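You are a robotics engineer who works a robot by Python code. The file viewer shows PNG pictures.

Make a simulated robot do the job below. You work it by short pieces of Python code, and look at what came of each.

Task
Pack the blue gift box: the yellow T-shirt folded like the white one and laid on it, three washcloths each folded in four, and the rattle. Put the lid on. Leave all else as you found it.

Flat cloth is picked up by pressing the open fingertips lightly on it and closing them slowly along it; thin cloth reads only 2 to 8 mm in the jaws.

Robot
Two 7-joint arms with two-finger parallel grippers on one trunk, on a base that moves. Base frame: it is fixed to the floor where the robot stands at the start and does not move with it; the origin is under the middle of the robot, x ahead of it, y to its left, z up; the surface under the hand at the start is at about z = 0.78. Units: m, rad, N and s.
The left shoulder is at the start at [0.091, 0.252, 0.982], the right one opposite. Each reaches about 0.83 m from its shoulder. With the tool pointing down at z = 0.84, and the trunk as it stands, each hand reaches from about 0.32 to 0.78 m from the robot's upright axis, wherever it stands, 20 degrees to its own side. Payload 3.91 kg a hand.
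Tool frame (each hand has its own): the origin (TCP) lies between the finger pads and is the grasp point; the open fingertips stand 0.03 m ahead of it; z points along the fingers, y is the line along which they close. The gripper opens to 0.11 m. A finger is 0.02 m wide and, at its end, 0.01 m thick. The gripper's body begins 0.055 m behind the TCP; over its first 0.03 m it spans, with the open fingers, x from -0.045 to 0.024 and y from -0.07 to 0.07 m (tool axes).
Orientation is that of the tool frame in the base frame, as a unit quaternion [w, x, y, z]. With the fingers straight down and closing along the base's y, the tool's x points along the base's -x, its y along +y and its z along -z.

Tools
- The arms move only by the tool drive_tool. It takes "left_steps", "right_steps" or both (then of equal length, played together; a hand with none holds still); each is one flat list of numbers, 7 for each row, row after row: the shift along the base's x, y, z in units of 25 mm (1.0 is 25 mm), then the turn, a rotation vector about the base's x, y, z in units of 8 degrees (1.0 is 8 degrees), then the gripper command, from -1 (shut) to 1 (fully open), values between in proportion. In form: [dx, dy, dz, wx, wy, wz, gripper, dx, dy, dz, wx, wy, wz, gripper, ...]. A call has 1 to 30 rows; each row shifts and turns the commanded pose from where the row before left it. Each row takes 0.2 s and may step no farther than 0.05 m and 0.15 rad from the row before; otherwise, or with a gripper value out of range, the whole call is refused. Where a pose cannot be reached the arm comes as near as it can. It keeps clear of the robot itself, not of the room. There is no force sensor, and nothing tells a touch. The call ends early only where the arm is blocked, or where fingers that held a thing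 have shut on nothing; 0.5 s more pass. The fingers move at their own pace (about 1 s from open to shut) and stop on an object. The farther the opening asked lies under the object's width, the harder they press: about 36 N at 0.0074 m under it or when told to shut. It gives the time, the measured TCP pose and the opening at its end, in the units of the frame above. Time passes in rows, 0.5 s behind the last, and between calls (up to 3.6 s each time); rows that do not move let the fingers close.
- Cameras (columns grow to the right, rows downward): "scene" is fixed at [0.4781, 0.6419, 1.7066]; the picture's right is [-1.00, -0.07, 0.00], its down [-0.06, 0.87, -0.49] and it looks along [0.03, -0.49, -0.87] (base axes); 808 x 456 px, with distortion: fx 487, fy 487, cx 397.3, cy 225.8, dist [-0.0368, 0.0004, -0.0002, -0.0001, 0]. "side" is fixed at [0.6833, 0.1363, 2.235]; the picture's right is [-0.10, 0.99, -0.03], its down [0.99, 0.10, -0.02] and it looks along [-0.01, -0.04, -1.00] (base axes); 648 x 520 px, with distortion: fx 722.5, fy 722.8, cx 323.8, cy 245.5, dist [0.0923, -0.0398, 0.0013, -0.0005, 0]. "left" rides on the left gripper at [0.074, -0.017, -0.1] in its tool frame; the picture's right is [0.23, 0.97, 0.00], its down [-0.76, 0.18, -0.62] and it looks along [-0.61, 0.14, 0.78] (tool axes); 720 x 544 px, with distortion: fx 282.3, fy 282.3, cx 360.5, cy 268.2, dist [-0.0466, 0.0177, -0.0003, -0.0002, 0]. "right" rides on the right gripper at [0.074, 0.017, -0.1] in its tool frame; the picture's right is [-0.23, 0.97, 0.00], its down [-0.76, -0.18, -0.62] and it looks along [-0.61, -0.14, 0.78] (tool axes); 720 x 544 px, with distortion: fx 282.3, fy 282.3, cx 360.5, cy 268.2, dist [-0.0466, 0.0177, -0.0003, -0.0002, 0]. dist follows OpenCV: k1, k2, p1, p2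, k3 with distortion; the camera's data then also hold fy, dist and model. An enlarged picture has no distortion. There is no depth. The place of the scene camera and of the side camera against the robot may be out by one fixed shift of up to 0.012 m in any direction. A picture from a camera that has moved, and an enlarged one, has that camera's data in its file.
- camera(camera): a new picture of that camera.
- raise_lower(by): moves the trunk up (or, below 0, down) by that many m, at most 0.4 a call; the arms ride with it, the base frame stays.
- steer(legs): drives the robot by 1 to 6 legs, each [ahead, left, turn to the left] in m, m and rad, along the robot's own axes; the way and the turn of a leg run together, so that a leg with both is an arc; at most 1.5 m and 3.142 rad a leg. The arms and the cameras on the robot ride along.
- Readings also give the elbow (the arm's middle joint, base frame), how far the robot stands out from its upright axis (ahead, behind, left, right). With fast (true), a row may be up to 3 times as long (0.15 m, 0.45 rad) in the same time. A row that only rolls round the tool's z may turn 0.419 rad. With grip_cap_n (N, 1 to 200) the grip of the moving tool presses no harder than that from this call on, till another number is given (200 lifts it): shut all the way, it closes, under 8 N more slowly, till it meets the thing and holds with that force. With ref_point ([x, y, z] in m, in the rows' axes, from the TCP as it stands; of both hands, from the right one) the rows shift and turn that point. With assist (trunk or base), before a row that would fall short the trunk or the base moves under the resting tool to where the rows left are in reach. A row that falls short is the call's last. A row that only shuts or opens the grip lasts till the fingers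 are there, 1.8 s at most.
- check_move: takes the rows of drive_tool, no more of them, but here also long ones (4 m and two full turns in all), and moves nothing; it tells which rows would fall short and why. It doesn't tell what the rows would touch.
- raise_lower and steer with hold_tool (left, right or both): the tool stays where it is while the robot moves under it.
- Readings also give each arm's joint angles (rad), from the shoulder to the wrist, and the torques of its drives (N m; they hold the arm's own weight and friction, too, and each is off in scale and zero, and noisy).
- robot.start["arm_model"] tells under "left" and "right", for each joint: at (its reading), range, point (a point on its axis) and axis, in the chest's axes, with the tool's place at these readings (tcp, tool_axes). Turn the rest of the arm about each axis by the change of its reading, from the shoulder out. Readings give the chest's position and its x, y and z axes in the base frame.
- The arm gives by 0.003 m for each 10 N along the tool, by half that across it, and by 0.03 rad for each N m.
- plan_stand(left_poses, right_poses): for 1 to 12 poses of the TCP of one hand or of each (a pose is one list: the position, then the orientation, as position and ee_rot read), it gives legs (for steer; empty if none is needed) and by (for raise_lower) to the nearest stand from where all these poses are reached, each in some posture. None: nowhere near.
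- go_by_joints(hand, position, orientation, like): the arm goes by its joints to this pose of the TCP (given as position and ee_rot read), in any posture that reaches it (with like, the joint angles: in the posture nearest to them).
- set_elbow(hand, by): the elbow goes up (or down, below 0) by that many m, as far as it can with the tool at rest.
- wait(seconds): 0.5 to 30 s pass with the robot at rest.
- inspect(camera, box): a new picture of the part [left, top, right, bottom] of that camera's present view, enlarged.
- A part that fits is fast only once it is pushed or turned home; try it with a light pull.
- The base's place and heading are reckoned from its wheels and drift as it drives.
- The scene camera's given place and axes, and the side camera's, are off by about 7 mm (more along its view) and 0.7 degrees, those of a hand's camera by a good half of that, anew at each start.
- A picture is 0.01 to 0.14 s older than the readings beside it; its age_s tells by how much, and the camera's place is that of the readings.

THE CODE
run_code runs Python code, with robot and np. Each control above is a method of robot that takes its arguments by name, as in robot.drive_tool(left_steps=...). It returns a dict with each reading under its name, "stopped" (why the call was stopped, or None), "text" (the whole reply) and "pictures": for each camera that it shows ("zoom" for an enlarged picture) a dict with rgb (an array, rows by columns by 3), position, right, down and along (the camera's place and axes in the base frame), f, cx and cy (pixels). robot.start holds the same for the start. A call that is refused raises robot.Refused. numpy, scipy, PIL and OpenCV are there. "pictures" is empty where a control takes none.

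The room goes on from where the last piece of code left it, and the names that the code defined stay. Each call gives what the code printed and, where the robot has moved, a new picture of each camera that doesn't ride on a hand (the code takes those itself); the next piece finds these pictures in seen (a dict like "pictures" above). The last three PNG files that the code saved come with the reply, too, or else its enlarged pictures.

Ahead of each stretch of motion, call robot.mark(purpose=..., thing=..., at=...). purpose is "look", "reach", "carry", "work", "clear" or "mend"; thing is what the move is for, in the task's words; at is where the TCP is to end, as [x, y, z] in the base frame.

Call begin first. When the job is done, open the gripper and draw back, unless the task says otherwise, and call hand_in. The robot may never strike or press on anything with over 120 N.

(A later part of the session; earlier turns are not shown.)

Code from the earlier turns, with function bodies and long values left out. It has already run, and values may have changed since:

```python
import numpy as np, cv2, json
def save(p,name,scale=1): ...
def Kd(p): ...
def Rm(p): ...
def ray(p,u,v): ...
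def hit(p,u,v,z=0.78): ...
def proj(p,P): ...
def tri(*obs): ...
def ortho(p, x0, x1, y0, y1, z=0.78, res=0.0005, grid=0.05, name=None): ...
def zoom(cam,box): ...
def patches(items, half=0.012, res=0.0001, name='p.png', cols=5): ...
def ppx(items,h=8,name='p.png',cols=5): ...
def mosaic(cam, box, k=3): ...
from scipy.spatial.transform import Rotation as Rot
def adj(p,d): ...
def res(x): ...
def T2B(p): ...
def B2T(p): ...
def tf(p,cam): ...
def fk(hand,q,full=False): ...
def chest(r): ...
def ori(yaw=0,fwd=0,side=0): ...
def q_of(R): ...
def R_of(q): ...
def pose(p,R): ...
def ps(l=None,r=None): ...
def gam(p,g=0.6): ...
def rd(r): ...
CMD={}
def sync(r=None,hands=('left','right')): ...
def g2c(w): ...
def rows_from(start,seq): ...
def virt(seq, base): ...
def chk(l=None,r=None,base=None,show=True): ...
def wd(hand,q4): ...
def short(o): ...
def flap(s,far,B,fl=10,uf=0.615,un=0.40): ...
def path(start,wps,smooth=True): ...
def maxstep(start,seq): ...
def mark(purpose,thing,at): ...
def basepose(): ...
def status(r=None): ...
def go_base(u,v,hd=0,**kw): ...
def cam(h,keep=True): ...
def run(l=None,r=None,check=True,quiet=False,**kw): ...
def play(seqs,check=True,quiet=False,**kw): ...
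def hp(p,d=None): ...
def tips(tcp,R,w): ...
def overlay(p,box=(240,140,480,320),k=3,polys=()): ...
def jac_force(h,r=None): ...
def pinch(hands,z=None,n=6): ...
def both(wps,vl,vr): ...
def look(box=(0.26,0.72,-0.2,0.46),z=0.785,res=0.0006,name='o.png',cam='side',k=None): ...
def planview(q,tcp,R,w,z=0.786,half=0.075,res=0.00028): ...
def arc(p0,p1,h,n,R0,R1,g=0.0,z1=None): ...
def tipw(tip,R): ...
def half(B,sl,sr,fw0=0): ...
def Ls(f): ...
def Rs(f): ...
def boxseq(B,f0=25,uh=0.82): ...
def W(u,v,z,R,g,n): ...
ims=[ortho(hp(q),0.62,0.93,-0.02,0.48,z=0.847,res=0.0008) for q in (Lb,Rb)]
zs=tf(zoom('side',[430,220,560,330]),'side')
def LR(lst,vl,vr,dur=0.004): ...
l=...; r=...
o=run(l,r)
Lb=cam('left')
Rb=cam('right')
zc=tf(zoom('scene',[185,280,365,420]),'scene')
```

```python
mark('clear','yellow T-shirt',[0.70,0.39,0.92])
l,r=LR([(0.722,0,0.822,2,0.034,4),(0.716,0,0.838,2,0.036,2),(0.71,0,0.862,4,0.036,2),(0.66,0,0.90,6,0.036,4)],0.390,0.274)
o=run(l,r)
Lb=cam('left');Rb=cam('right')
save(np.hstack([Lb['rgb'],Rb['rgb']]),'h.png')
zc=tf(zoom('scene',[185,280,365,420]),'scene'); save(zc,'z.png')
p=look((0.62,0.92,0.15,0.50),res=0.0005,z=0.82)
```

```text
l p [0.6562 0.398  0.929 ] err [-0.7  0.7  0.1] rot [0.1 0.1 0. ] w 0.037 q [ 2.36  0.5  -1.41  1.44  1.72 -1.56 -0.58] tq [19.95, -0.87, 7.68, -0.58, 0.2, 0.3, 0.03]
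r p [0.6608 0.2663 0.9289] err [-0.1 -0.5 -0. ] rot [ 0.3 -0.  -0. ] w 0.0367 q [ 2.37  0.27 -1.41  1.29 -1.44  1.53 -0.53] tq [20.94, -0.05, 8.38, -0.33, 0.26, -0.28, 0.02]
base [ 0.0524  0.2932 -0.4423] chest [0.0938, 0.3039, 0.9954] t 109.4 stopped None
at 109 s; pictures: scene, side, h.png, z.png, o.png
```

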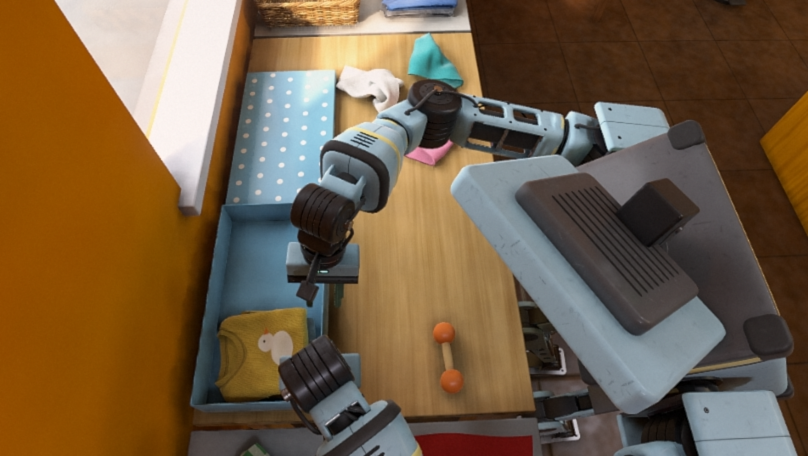

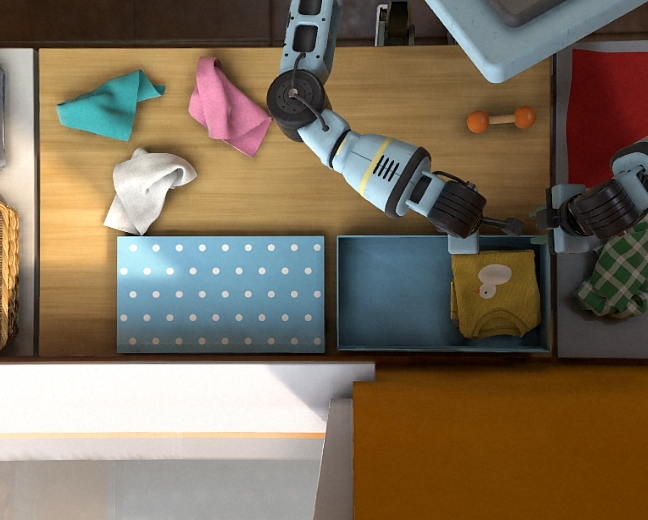

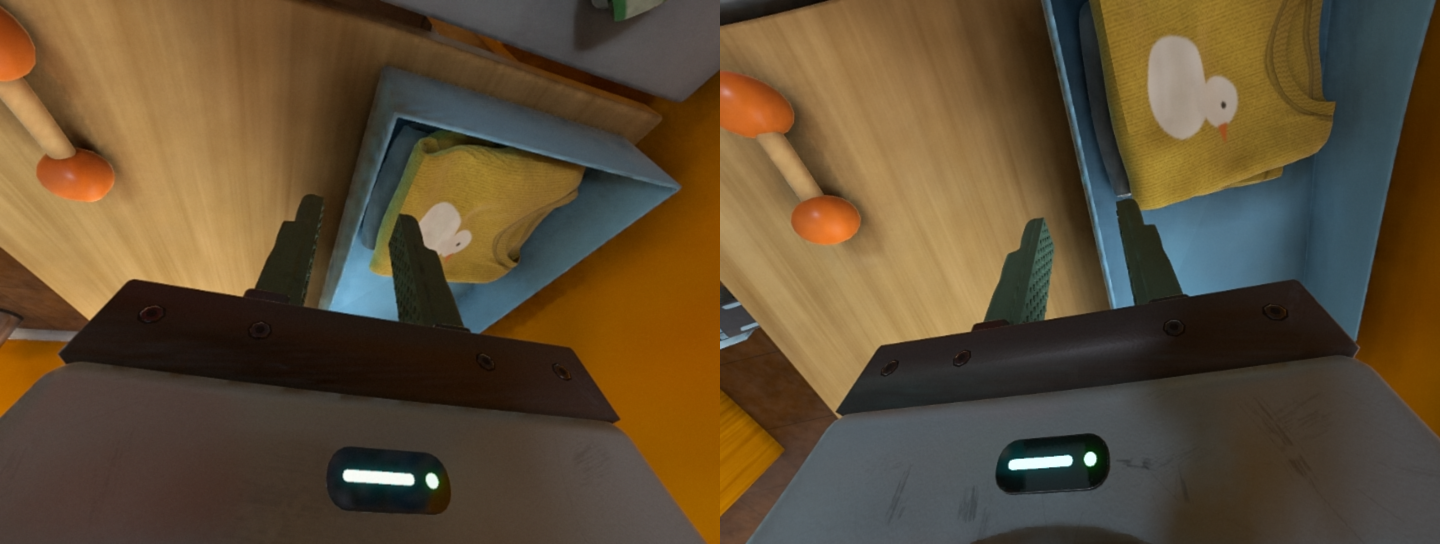

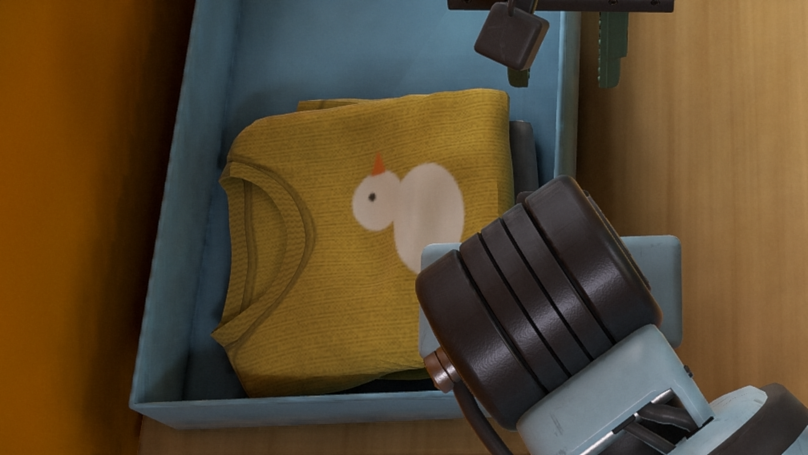

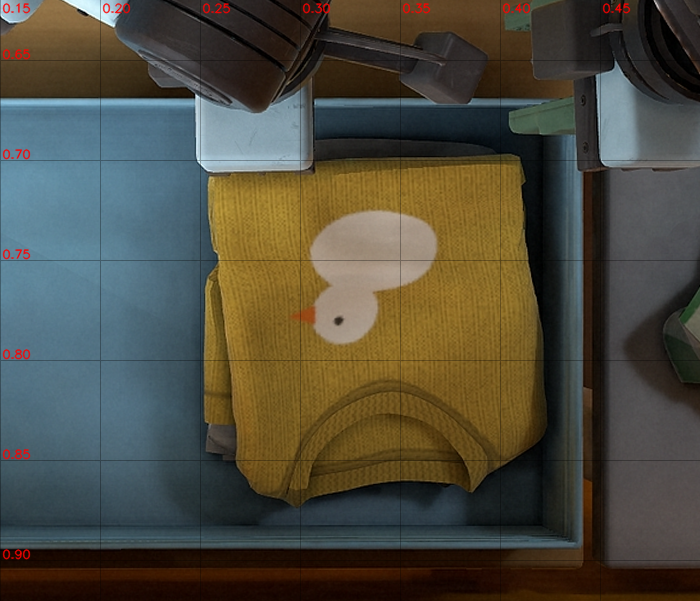

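```python
zs=tf(zoom('side',[430,230,560,345]),'side')
print('eye',tri((zc,372,197),(zs,*proj(zs,[0.7805,0.319,0.82])[0]),(hp(Rb),506,104)))
def two(box,z=0.79,res=0.0003,name='o.png'):
    out=[];ps_=[]
    for c_ in ('side','scene'):
        p=look(box,z,res,None,c_); ps_.append(p); out.append(ortho(p,*box,z=z,res=res,grid=0.02))
    save(np.hstack(out),name); return ps_
two((0.28,0.54,-0.30,-0.08),name='pink.png')
two((0.28,0.52,-0.55,-0.30),name='teal.png',res=0.00035)
two((0.46,0.70,-0.47,-0.23),name='white.png',res=0.00035);
```

```text
eye (array([0.7806, 0.3172, 0.8244]), [0.0018608054798837296, 0.0011002086797223902, 0.0028719033199291586])
at 109 s; pictures: pink.png, teal.png, white.png
```

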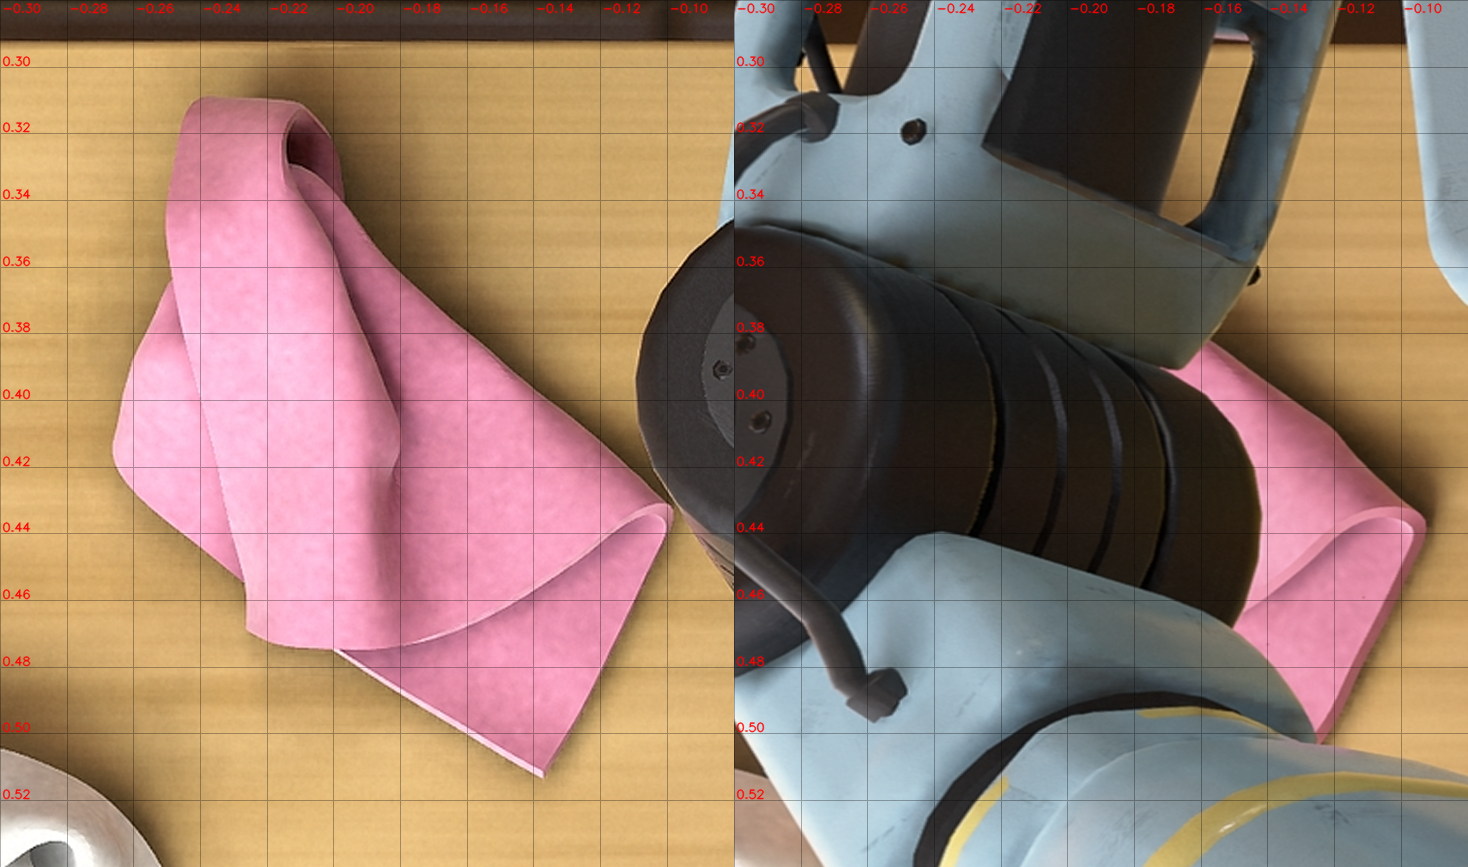

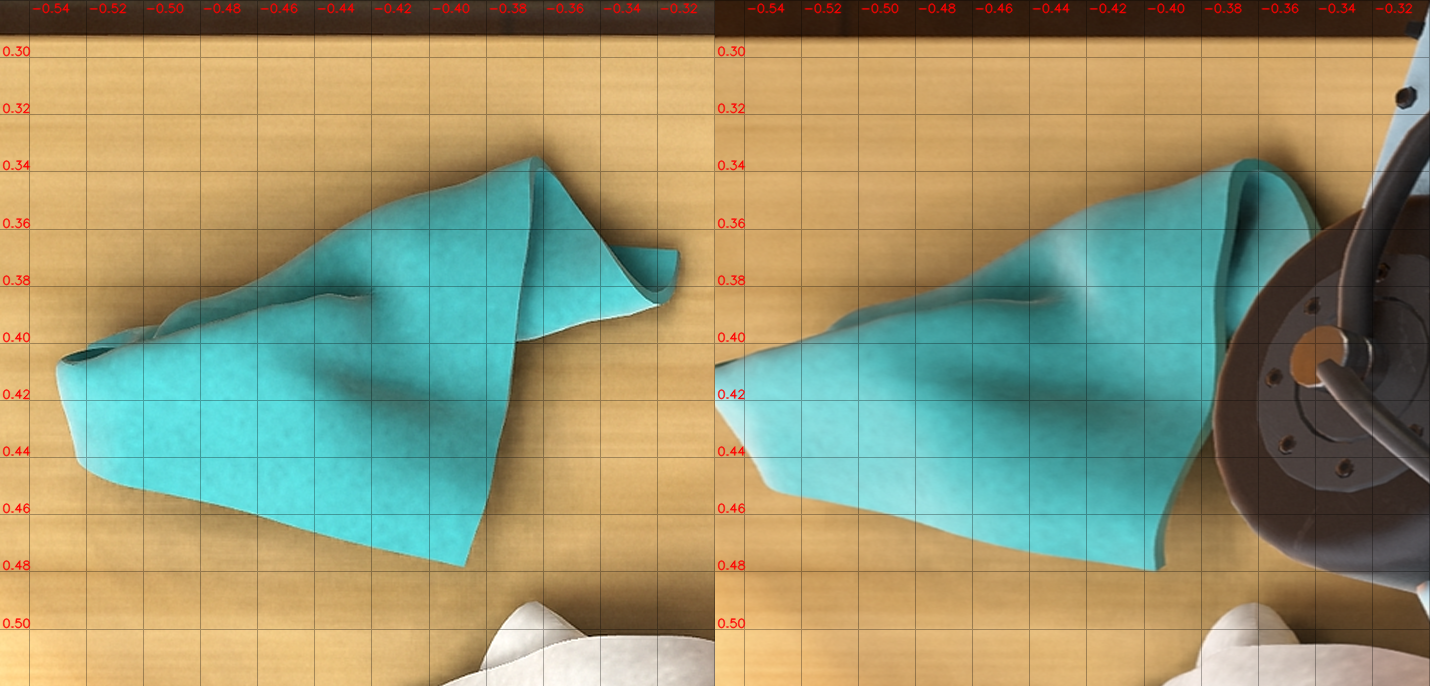

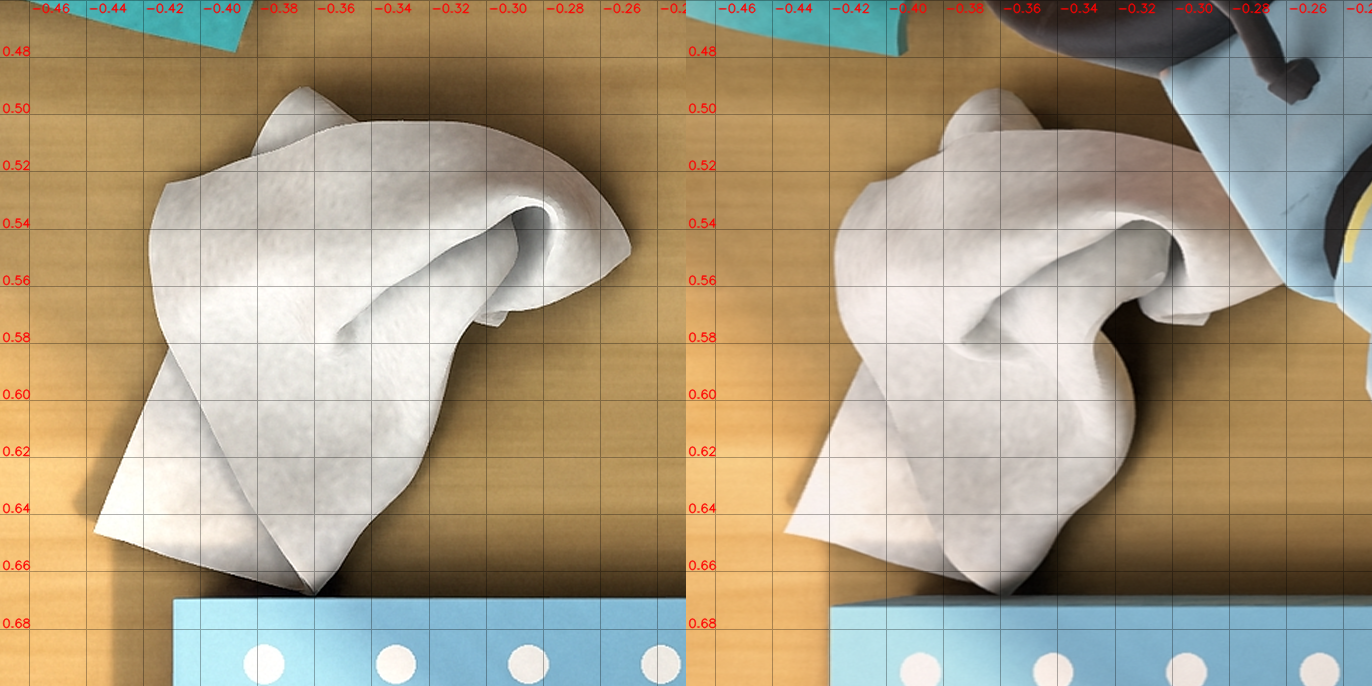

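```python
mark('reach','pink washcloth',[0.46,-0.22,0.815])
o=go_base(0.03,-0.19,0)
Lb=cam('left');Rb=cam('right')
save(np.hstack([Lb['rgb'],Rb['rgb']]),'h.png')
ims=[ortho(hp(q),0.28,0.80,-0.42,0.08,z=0.8036,res=0.0008) for q in (Lb,Rb)]
save(np.hstack(ims),'o.png')
```

```text
l p [ 0.6292 -0.0826  0.9287] err [0. 0. 0.] rot [0. 0. 0.] w 0.037 q [ 2.36  0.49 -1.41  1.44  1.72 -1.56 -0.58] tq [19.72, -0.16, 7.77, -0.32, 0.1, 0.39, 0.09]
r p [ 0.6343 -0.2137  0.929 ] err [0. 0. 0.] rot [0. 0. 0.] w 0.0367 q [ 2.37  0.26 -1.41  1.28 -1.44  1.54 -0.53] tq [21.16, 0.18, 8.24, 0.13, 0.13, -0.24, 0.01]
base [ 0.0254 -0.1935  0.0161] chest [0.118, -0.1803, 0.9954] t 114.3 stopped None
at 114 s; pictures: scene, side, h.png, o.png
```

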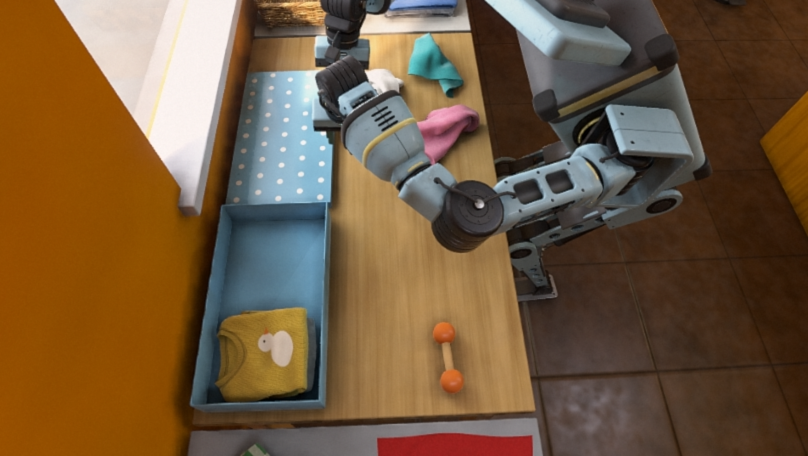

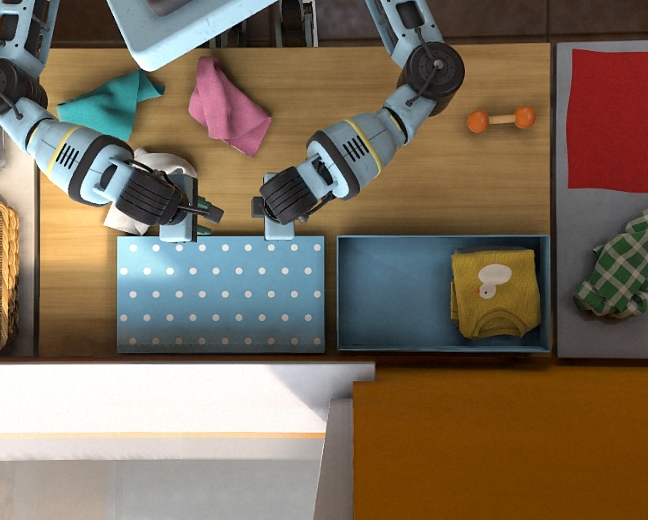

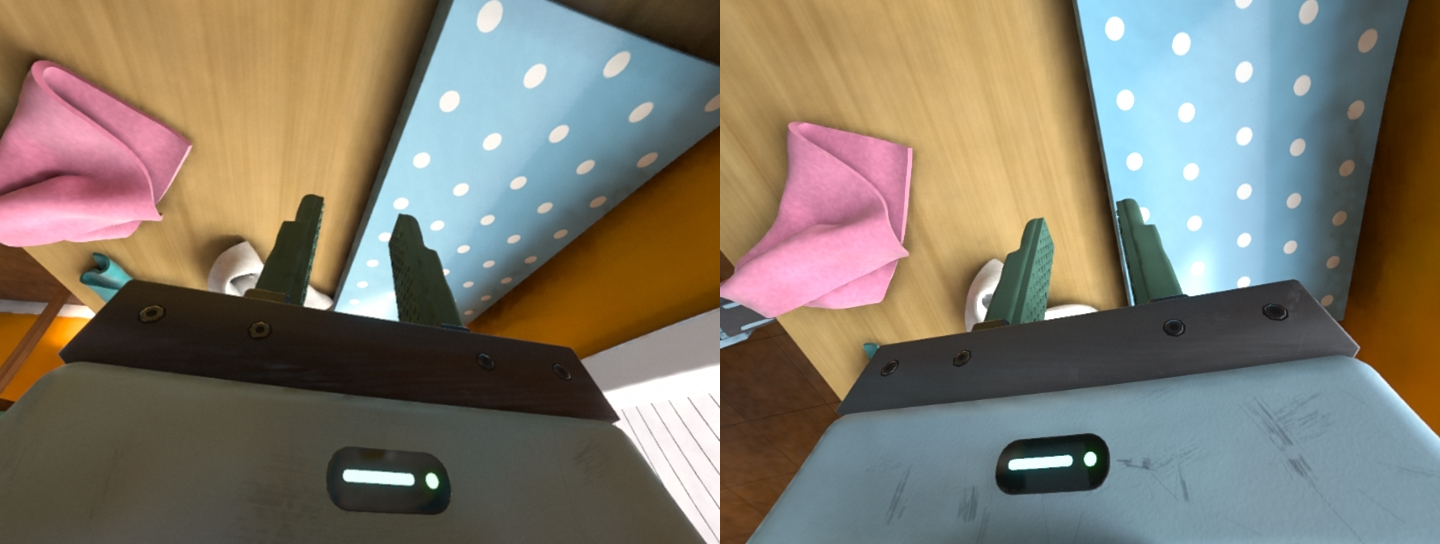

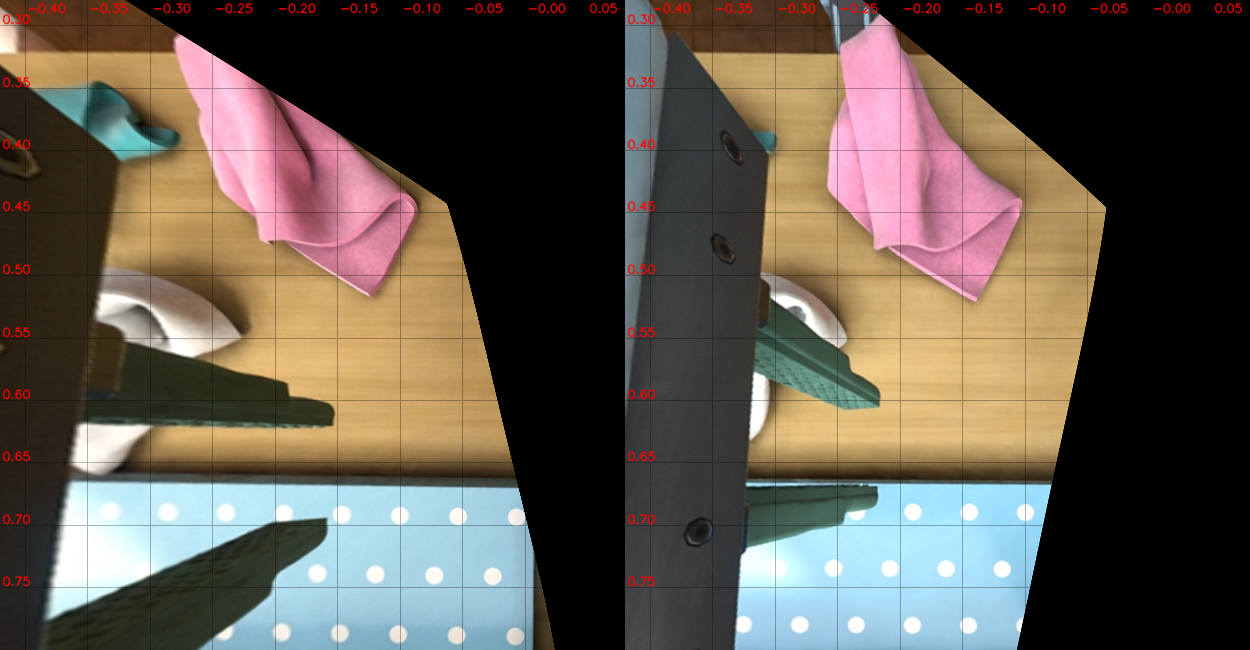

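```python
pS,pC=two((0.38,0.54,-0.28,-0.08),name='pink.png',res=0.00028)
def sp(p,u,v,z=0.79): return (p,*proj(p,[u,v,z])[0])
print('B',tri(sp(pS,0.469,-0.226),(hp(Lb),161,218),(hp(Rb),188,254)))
print('A',tri(sp(pS,0.513,-0.137),(hp(Lb),191,146),(hp(Rb),192,149)))
zl=tf(zoom('left',[60,110,230,260]),'x'); zr=tf(zoom('right',[90,160,230,310]),'x')
save(np.hstack([zl['rgb'],zr['rgb']]),'h.png')
```

```text
B (array([ 0.4672, -0.2242,  0.7896]), [0.0025287164376240267, 0.003309481901570347, 0.0019002552649529277])
A (array([ 0.511 , -0.1378,  0.7857]), [0.0014642470089551321, 0.002446293353374847, 0.001176351458702159])
at 114 s; pictures: pink.png, h.png
```

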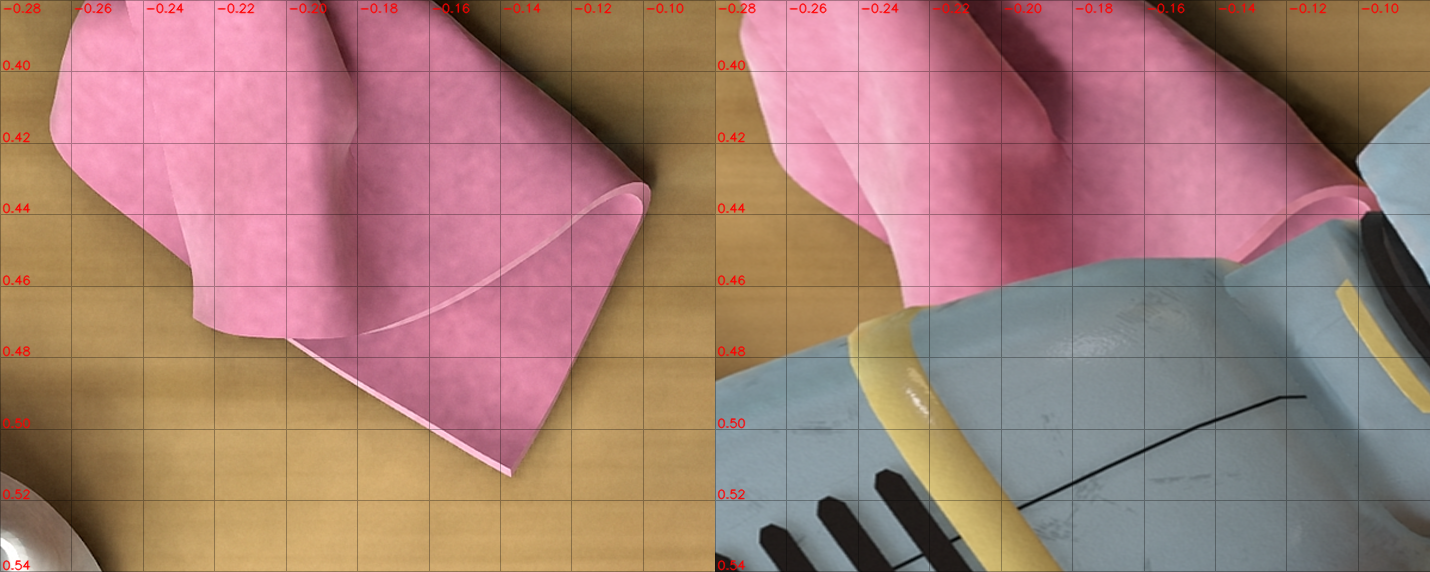

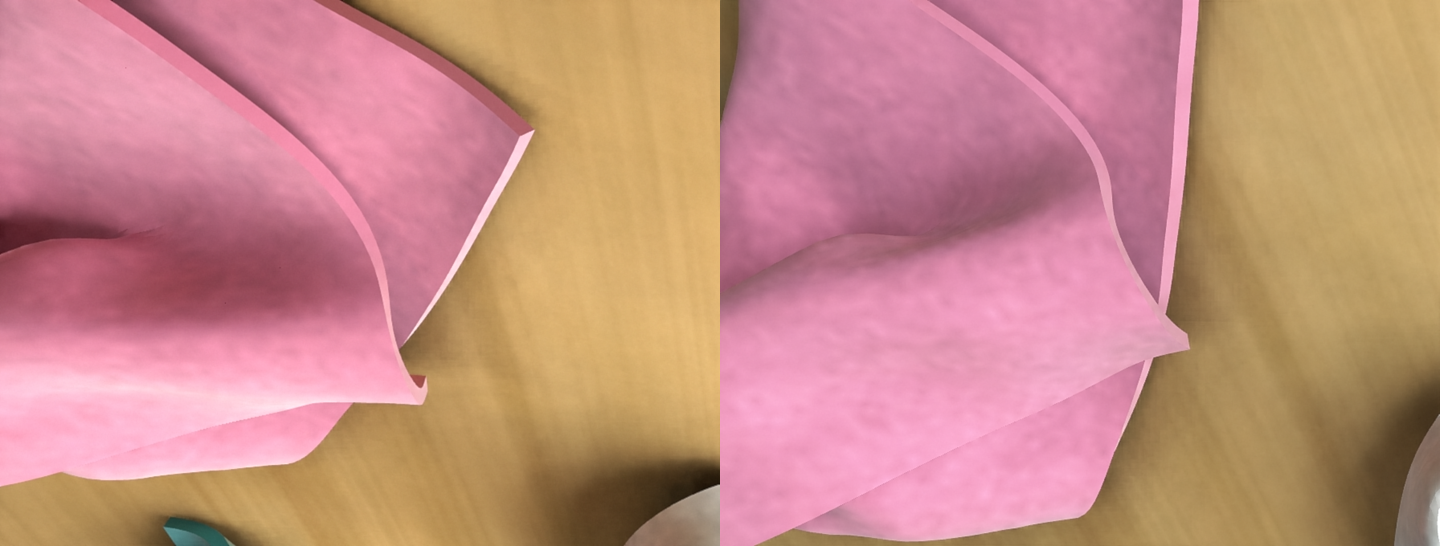

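```python
def ori2(yaw,lx=0,ly=0):
    "yaw, then lean about the tool's own closing axis (ly) and about its x (lx)"
    return ori(yaw)@Rot.from_euler('y',ly,degrees=True).as_matrix()@Rot.from_euler('x',lx,degrees=True).as_matrix()
for sl,sr,yr in [(18,20,15),(22,20,15),(18,25,10),(25,25,10)]:
    RA=ori(-85,0,-sl); RB=ori(yr,0,sr)
    print(sl,sr,short(chk([(tipw([0.52,-0.12,0.85],RA),RA),(tipw([0.498,-0.1425,0.785],RA),RA)],[(tipw([0.50,-0.26,0.88],ori(-40,0,sr)),ori(-40,0,sr)),(tipw([0.46,-0.22,0.85],RB),RB),(tipw([0.458,-0.213,0.792],RB),RB)],show=False)))
```

```text
Traceback (most recent call last):
  File "code51", line 7, in <module>
    print(sl,sr,short(chk([(tipw([0.52,-0.12,0.85],RA),RA),(tipw([0.498,-0.1425,0.785],RA),RA)],[(tipw([0.50,-0.26,0.88],ori(-40,0,sr)),ori(-40,0,sr)),(tipw([0.46,-0.22,0.85],RB),RB),(tipw([0.458,-0.213,0.792],RB),RB)],show=False)))
                      ~~~^^^^^^^^^^^^^^^^^^^^^^^^^^^^^^^^^^^^^^^^^^^^^^^^^^^^^^^^^^^^^^^^^^^^^^^^^^^^^^^^^^^^^^^^^^^^^^^^^^^^^^^^^^^^^^^^^^^^^^^^^^^^^^^^^^^^^^^^^^^^^^^^^^^^^^^^^^^^^^^^^^^^^^^^^^^^^^^^^^^^^^^^^^^^^^^^^^^^^^^^^^^^^
  File "code10", line 34, in chk
    o=robot.check_move(**kw)
Refused: give rows for one hand, or as many for the one as for the other
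at 114 s; pictures: none, as the robot has not moved
```

```python
def TP(tip,R): return (tipw(tip,R),R)
for sl,sr,yr in [(18,20,15),(22,20,15),(18,25,10),(25,25,10),(30,28,5)]:
    RA=ori(-85,0,-sl); RB=ori(yr,0,sr)
    print(sl,sr,short(chk([TP([0.56,-0.10,0.88],RA),TP([0.50,-0.13,0.85],RA),TP([0.498,-0.1425,0.785],RA)],[TP([0.52,-0.25,0.88],ori(-40,0,sr)),TP([0.46,-0.22,0.85],RB),TP([0.458,-0.213,0.792],RB)],show=False))[:260])
```

```text
18 20 OK
22 20 OK
18 25 OK
25 25 OK
30 28 OK
at 114 s; pictures: scene, side
```

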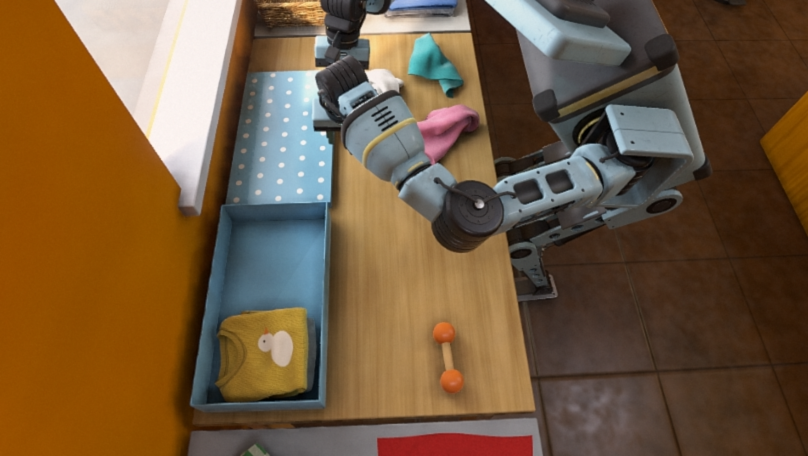

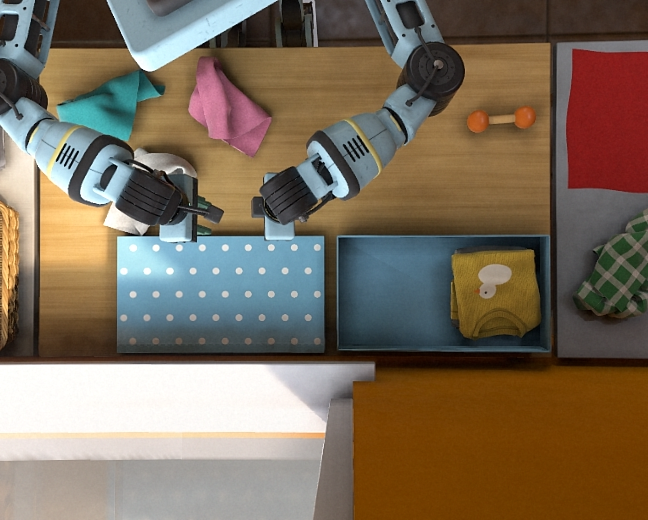

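```python
mark('reach','pink washcloth',[0.46,-0.22,0.82])
RA=ori(-85,0,-20); RB=ori(15,0,22)
o=run([W(0.57,-0.085,0.885,ori(-88,3,-17),0.036,7),W(0.503,-0.128,0.835,RA,0.035,8)],[W(0.53,-0.235,0.89,ori(-40,3,19),0.042,7),W(0.46,-0.218,0.838,RB,0.046,8)])
La=cam('left');Ra=cam('right')
a=planview(hp(La),tipw([0.498,-0.1425,0.786],RA),RA,0.035,z=0.786); b=planview(hp(Ra),tipw([0.458,-0.213,0.792],RB),RB,0.046,z=0.795)
save(np.hstack([a,b]),'h2.png'); save(np.hstack([La['rgb'],Ra['rgb']]),'h.png')
```

```text
l p [ 0.5034 -0.1179  0.8631] err [ 0.4 -0.1 -0.1] rot [ 0.2 -0.1 -0. ] w 0.037 q [ 2.22  0.64 -1.41  1.95  1.73 -1.39 -0.16] tq [16.42, -0.1, 8.02, -0.35, 0.19, 0.41, 0.11]
r p [ 0.4598 -0.2295  0.866 ] err [-0.2 -0.3  0.2] rot [ 0.1 -0.2  0.1] w 0.0456 q [ 2.14  0.56 -1.31  2.07 -1.49  1.41 -1.9 ] tq [16.15, 0.58, 8.86, 0.5, 0.2, -0.4, 0.07]
base [ 0.0254 -0.1937  0.0161] chest [0.118, -0.1808, 0.9957] t 117.8 stopped None
at 118 s; pictures: scene, side, h2.png, h.png
```

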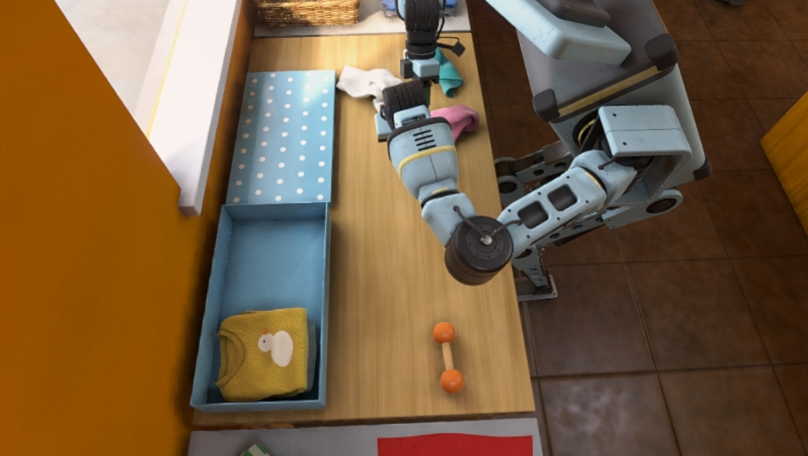

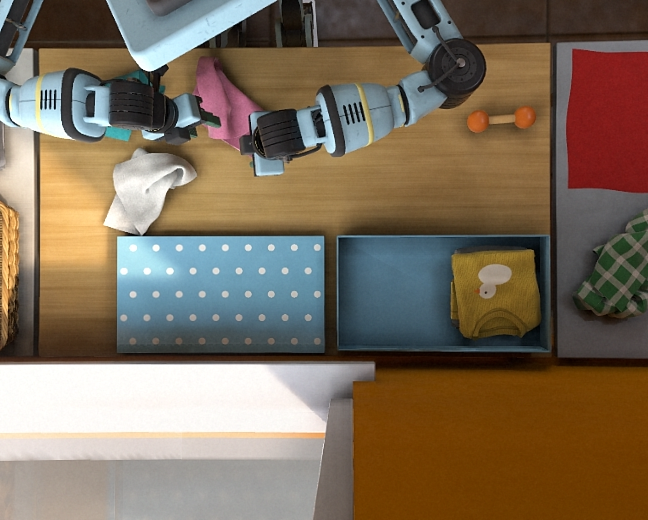

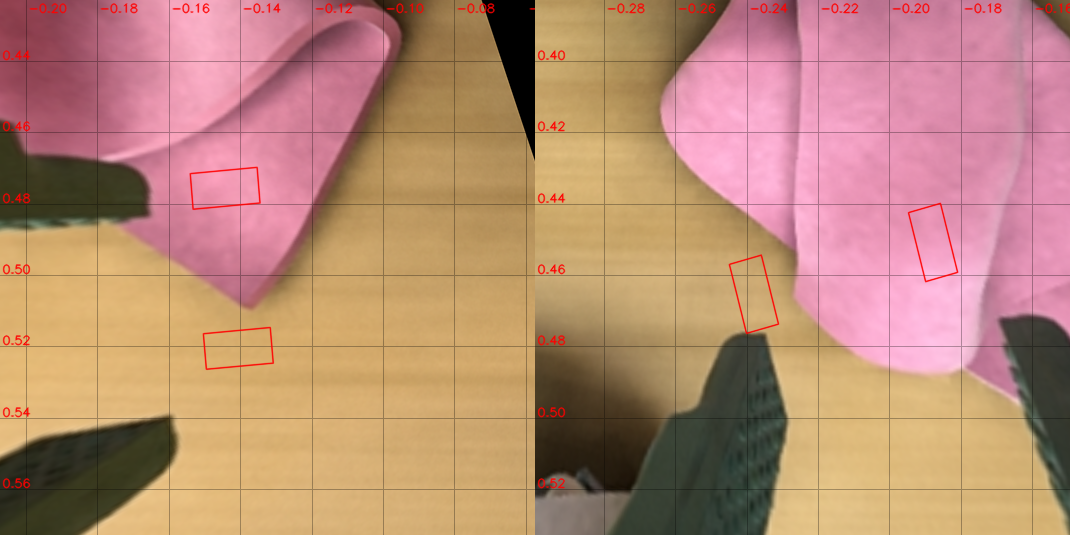

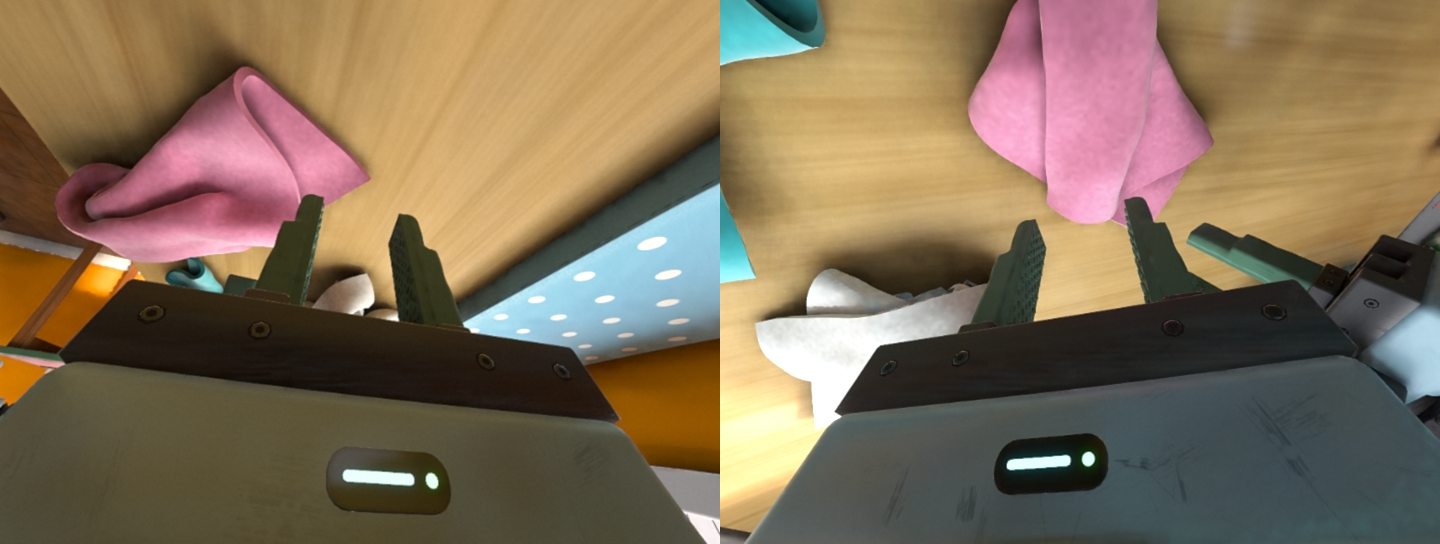

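```python
o=run([W(0.496,-0.141,0.802,RA,0.035,3),W(0.496,-0.1415,0.785,RA,0.035,3)],[W(0.461,-0.219,0.812,RB,0.046,3),W(0.461,-0.218,0.795,RB,0.046,3)])
La=cam('left');Ra=cam('right')
el=B2T(o['left_position'])[2]-CMD['left'][0][2]
if el>0.0015: o=pinch(('left','right'),n=5)
Lb=cam('left');Rb=cam('right')
save(np.vstack([np.hstack([overlay(La,k=2),overlay(Ra,k=2)]),np.hstack([overlay(Lb,k=2),overlay(Rb,k=2)])]),'h.png')
```

```text
l p [ 0.4961 -0.1316  0.8156] err [ 0.1 -0.3  2.4] rot [ 0.1  0.  -0. ] w 0.037 q [ 2.15  0.61 -1.47  1.98  1.63 -1.31 -0.13] tq [14.54, 0.0, 6.17, 0.14, 0.07, 0.19, 0.03]
r p [ 0.4605 -0.2298  0.8231] err [-0.5 -0.6  0.3] rot [-0.  -0.1 -0.1] w 0.0456 q [ 2.06  0.57 -1.36  2.09 -1.59  1.36 -1.91] tq [15.93, 0.3, 8.25, 1.3, 0.09, -0.47, 0.08]
base [ 0.0254 -0.1937  0.0161] chest [0.1178, -0.1811, 0.9958] t 119.4 stopped None
l p [ 0.4958 -0.132   0.8164] err [-0.2 -0.8  3.2] rot [-0.4  0.2 -0.1] w 0.0025 q [ 2.15  0.62 -1.47  1.98  1.63 -1.31 -0.13] tq [13.99, 1.08, 5.29, -0.17, -0.26, -0.19, 0.1]
r p [ 0.4608 -0.2305  0.8232] err [-0.2 -1.3  0.4] rot [ 0.1  0.2 -0.2] w 0.0 q [ 2.06  0.57 -1.36  2.08 -1.58  1.36 -1.91] tq [16.59, -0.12, 8.57, 0.99, 0.19, -0.36, 0.08]
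base [ 0.0254 -0.1937  0.0161] chest [0.1176, -0.1812, 0.9958] t 131.6 stopped None
at 132 s; pictures: scene, side, h.png
```

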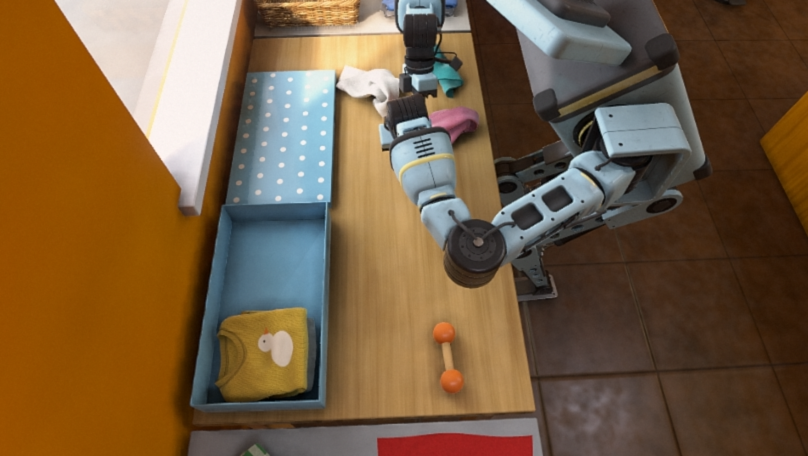

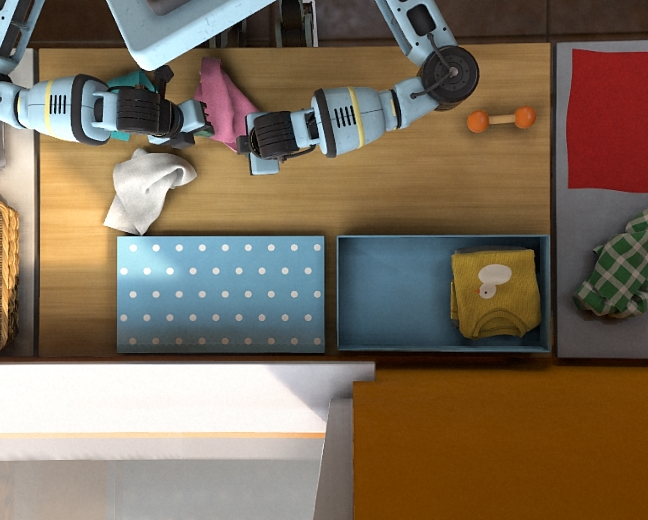

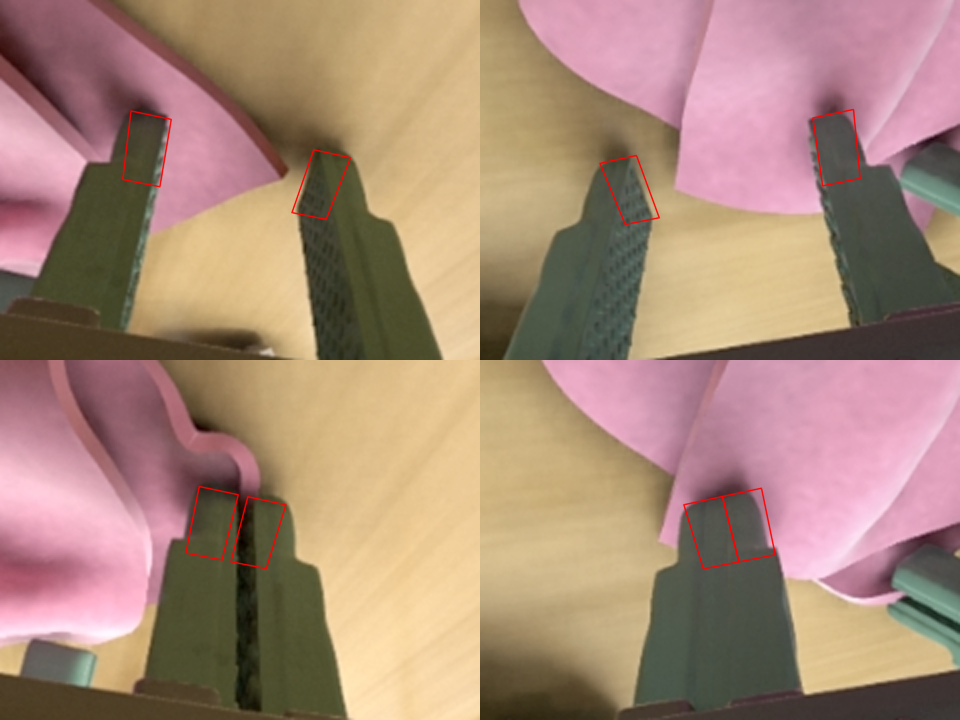

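```python
a=planview(hp(Rb),tipw([0.461,-0.218,0.795],RB),RB,0.0,z=0.788); b=planview(hp(Ra),tipw([0.461,-0.218,0.795],RB),RB,0.046,z=0.788)
save(np.hstack([a,b]),'h2.png')
zr=zoom('right',[230,110,470,320]); zl=zoom('left',[180,140,420,340]); save(np.hstack([gam(zl,0.8),gam(zr,0.8)]),'h.png')
```

```text
at 132 s; pictures: h2.png, h.png
```

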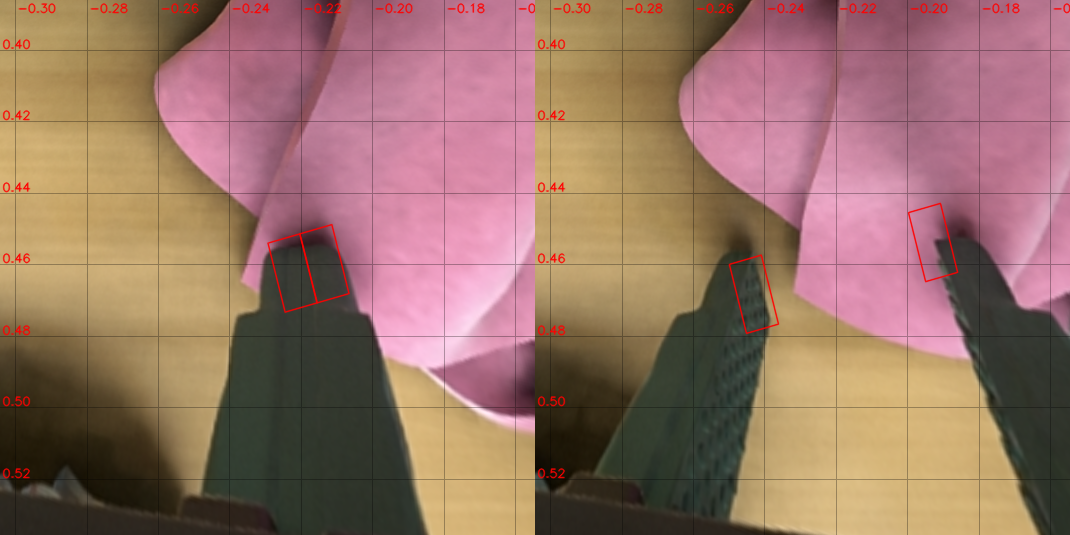

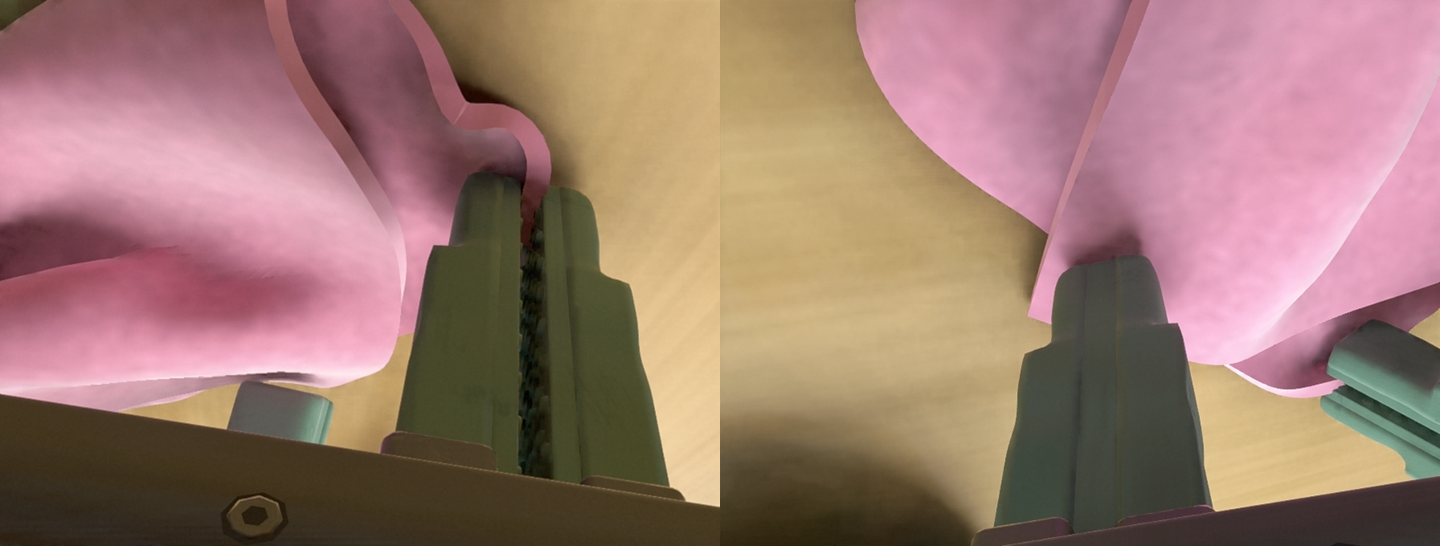

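```python
Bc=np.array([0.466,-0.236]); dg=np.array([-0.454,0.891])
def tipS(s,z): return [*(Bc+dg*s),z]
for sl,sr in [(20,8),(28,8),(35,8),(28,12)]:
    RA2=ori(-85,0,-sl); RB2=ori2(27,lx=0); RB2=Rot.from_rotvec(np.radians(sr)*np.array([0.891,0.454,0])).as_matrix()@ori(27)
    print(sl,sr,short(chk([TP([0.496,-0.1415,0.79],RA2)]*2,[TP(tipS(0.016,0.81),RB2),TP(tipS(0.016,0.785),RB2)],show=False))[:260])
```

```text
20 8 OK
28 8 OK
35 8 OK
28 12 OK
at 132 s; pictures: scene, side
```

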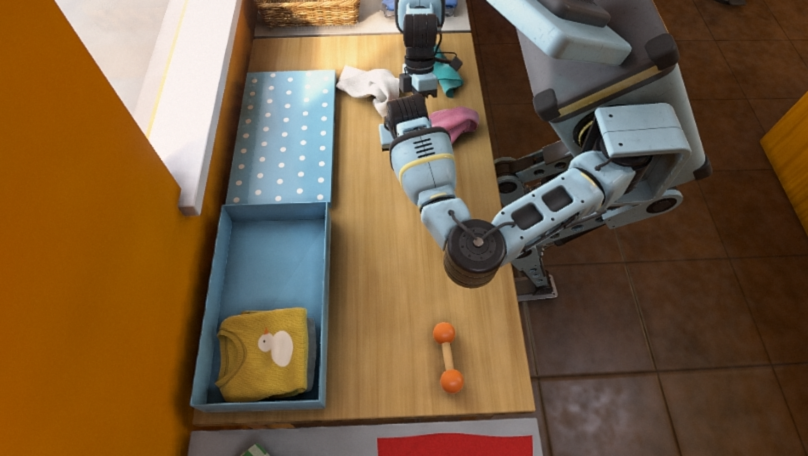

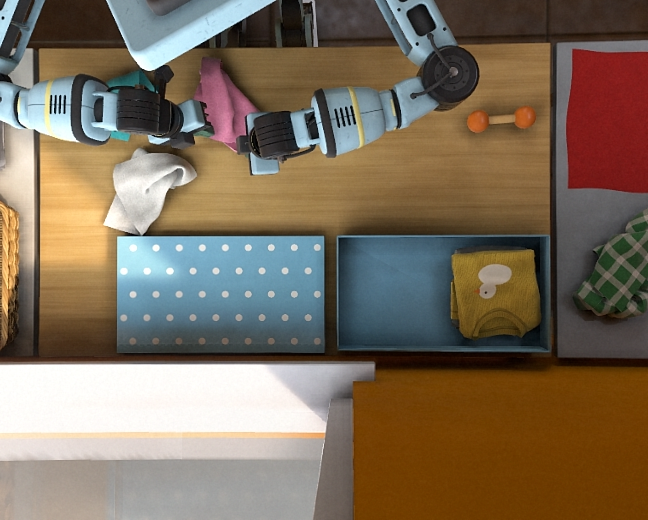

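```python
mark('mend','pink washcloth',[0.46,-0.226,0.812])
RB2=Rot.from_rotvec(np.radians(8)*np.array([0.891,0.454,0])).as_matrix()@ori(27)
o=run(r=[W(*tipS(0.016,0.815),Rot.from_rotvec(np.radians(14)*np.array([0.93,0.36,0])).as_matrix()@ori(21),0.025,3),W(*tipS(0.013,0.805),RB2,0.04,3),W(*tipS(0.013,0.782),RB2,0.04,4)])
Ra=cam('right')
save(np.hstack([overlay(Ra,k=3)]),'h.png')
```

```text
l p [ 0.4958 -0.132   0.8164] err [-0.2 -0.8  3.2] rot [-0.3  0.1 -0.1] w 0.0025 q [ 2.15  0.62 -1.47  1.98  1.63 -1.31 -0.13] tq [13.96, 0.54, 5.23, -0.2, -0.25, -0.15, 0.09]
r p [ 0.4619 -0.2288  0.8148] err [-0.1 -0.7  3.1] rot [ 0.1  0.1 -0.2] w 0.0403 q [ 2.15  0.43 -1.45  1.95 -1.51  1.56 -2.09] tq [14.17, 0.06, 6.09, 1.44, 0.35, -0.04, 0.16]
base [ 0.0254 -0.1937  0.0161] chest [0.1178, -0.181, 0.9947] t 133.9 stopped None
at 134 s; pictures: scene, side, h.png
```

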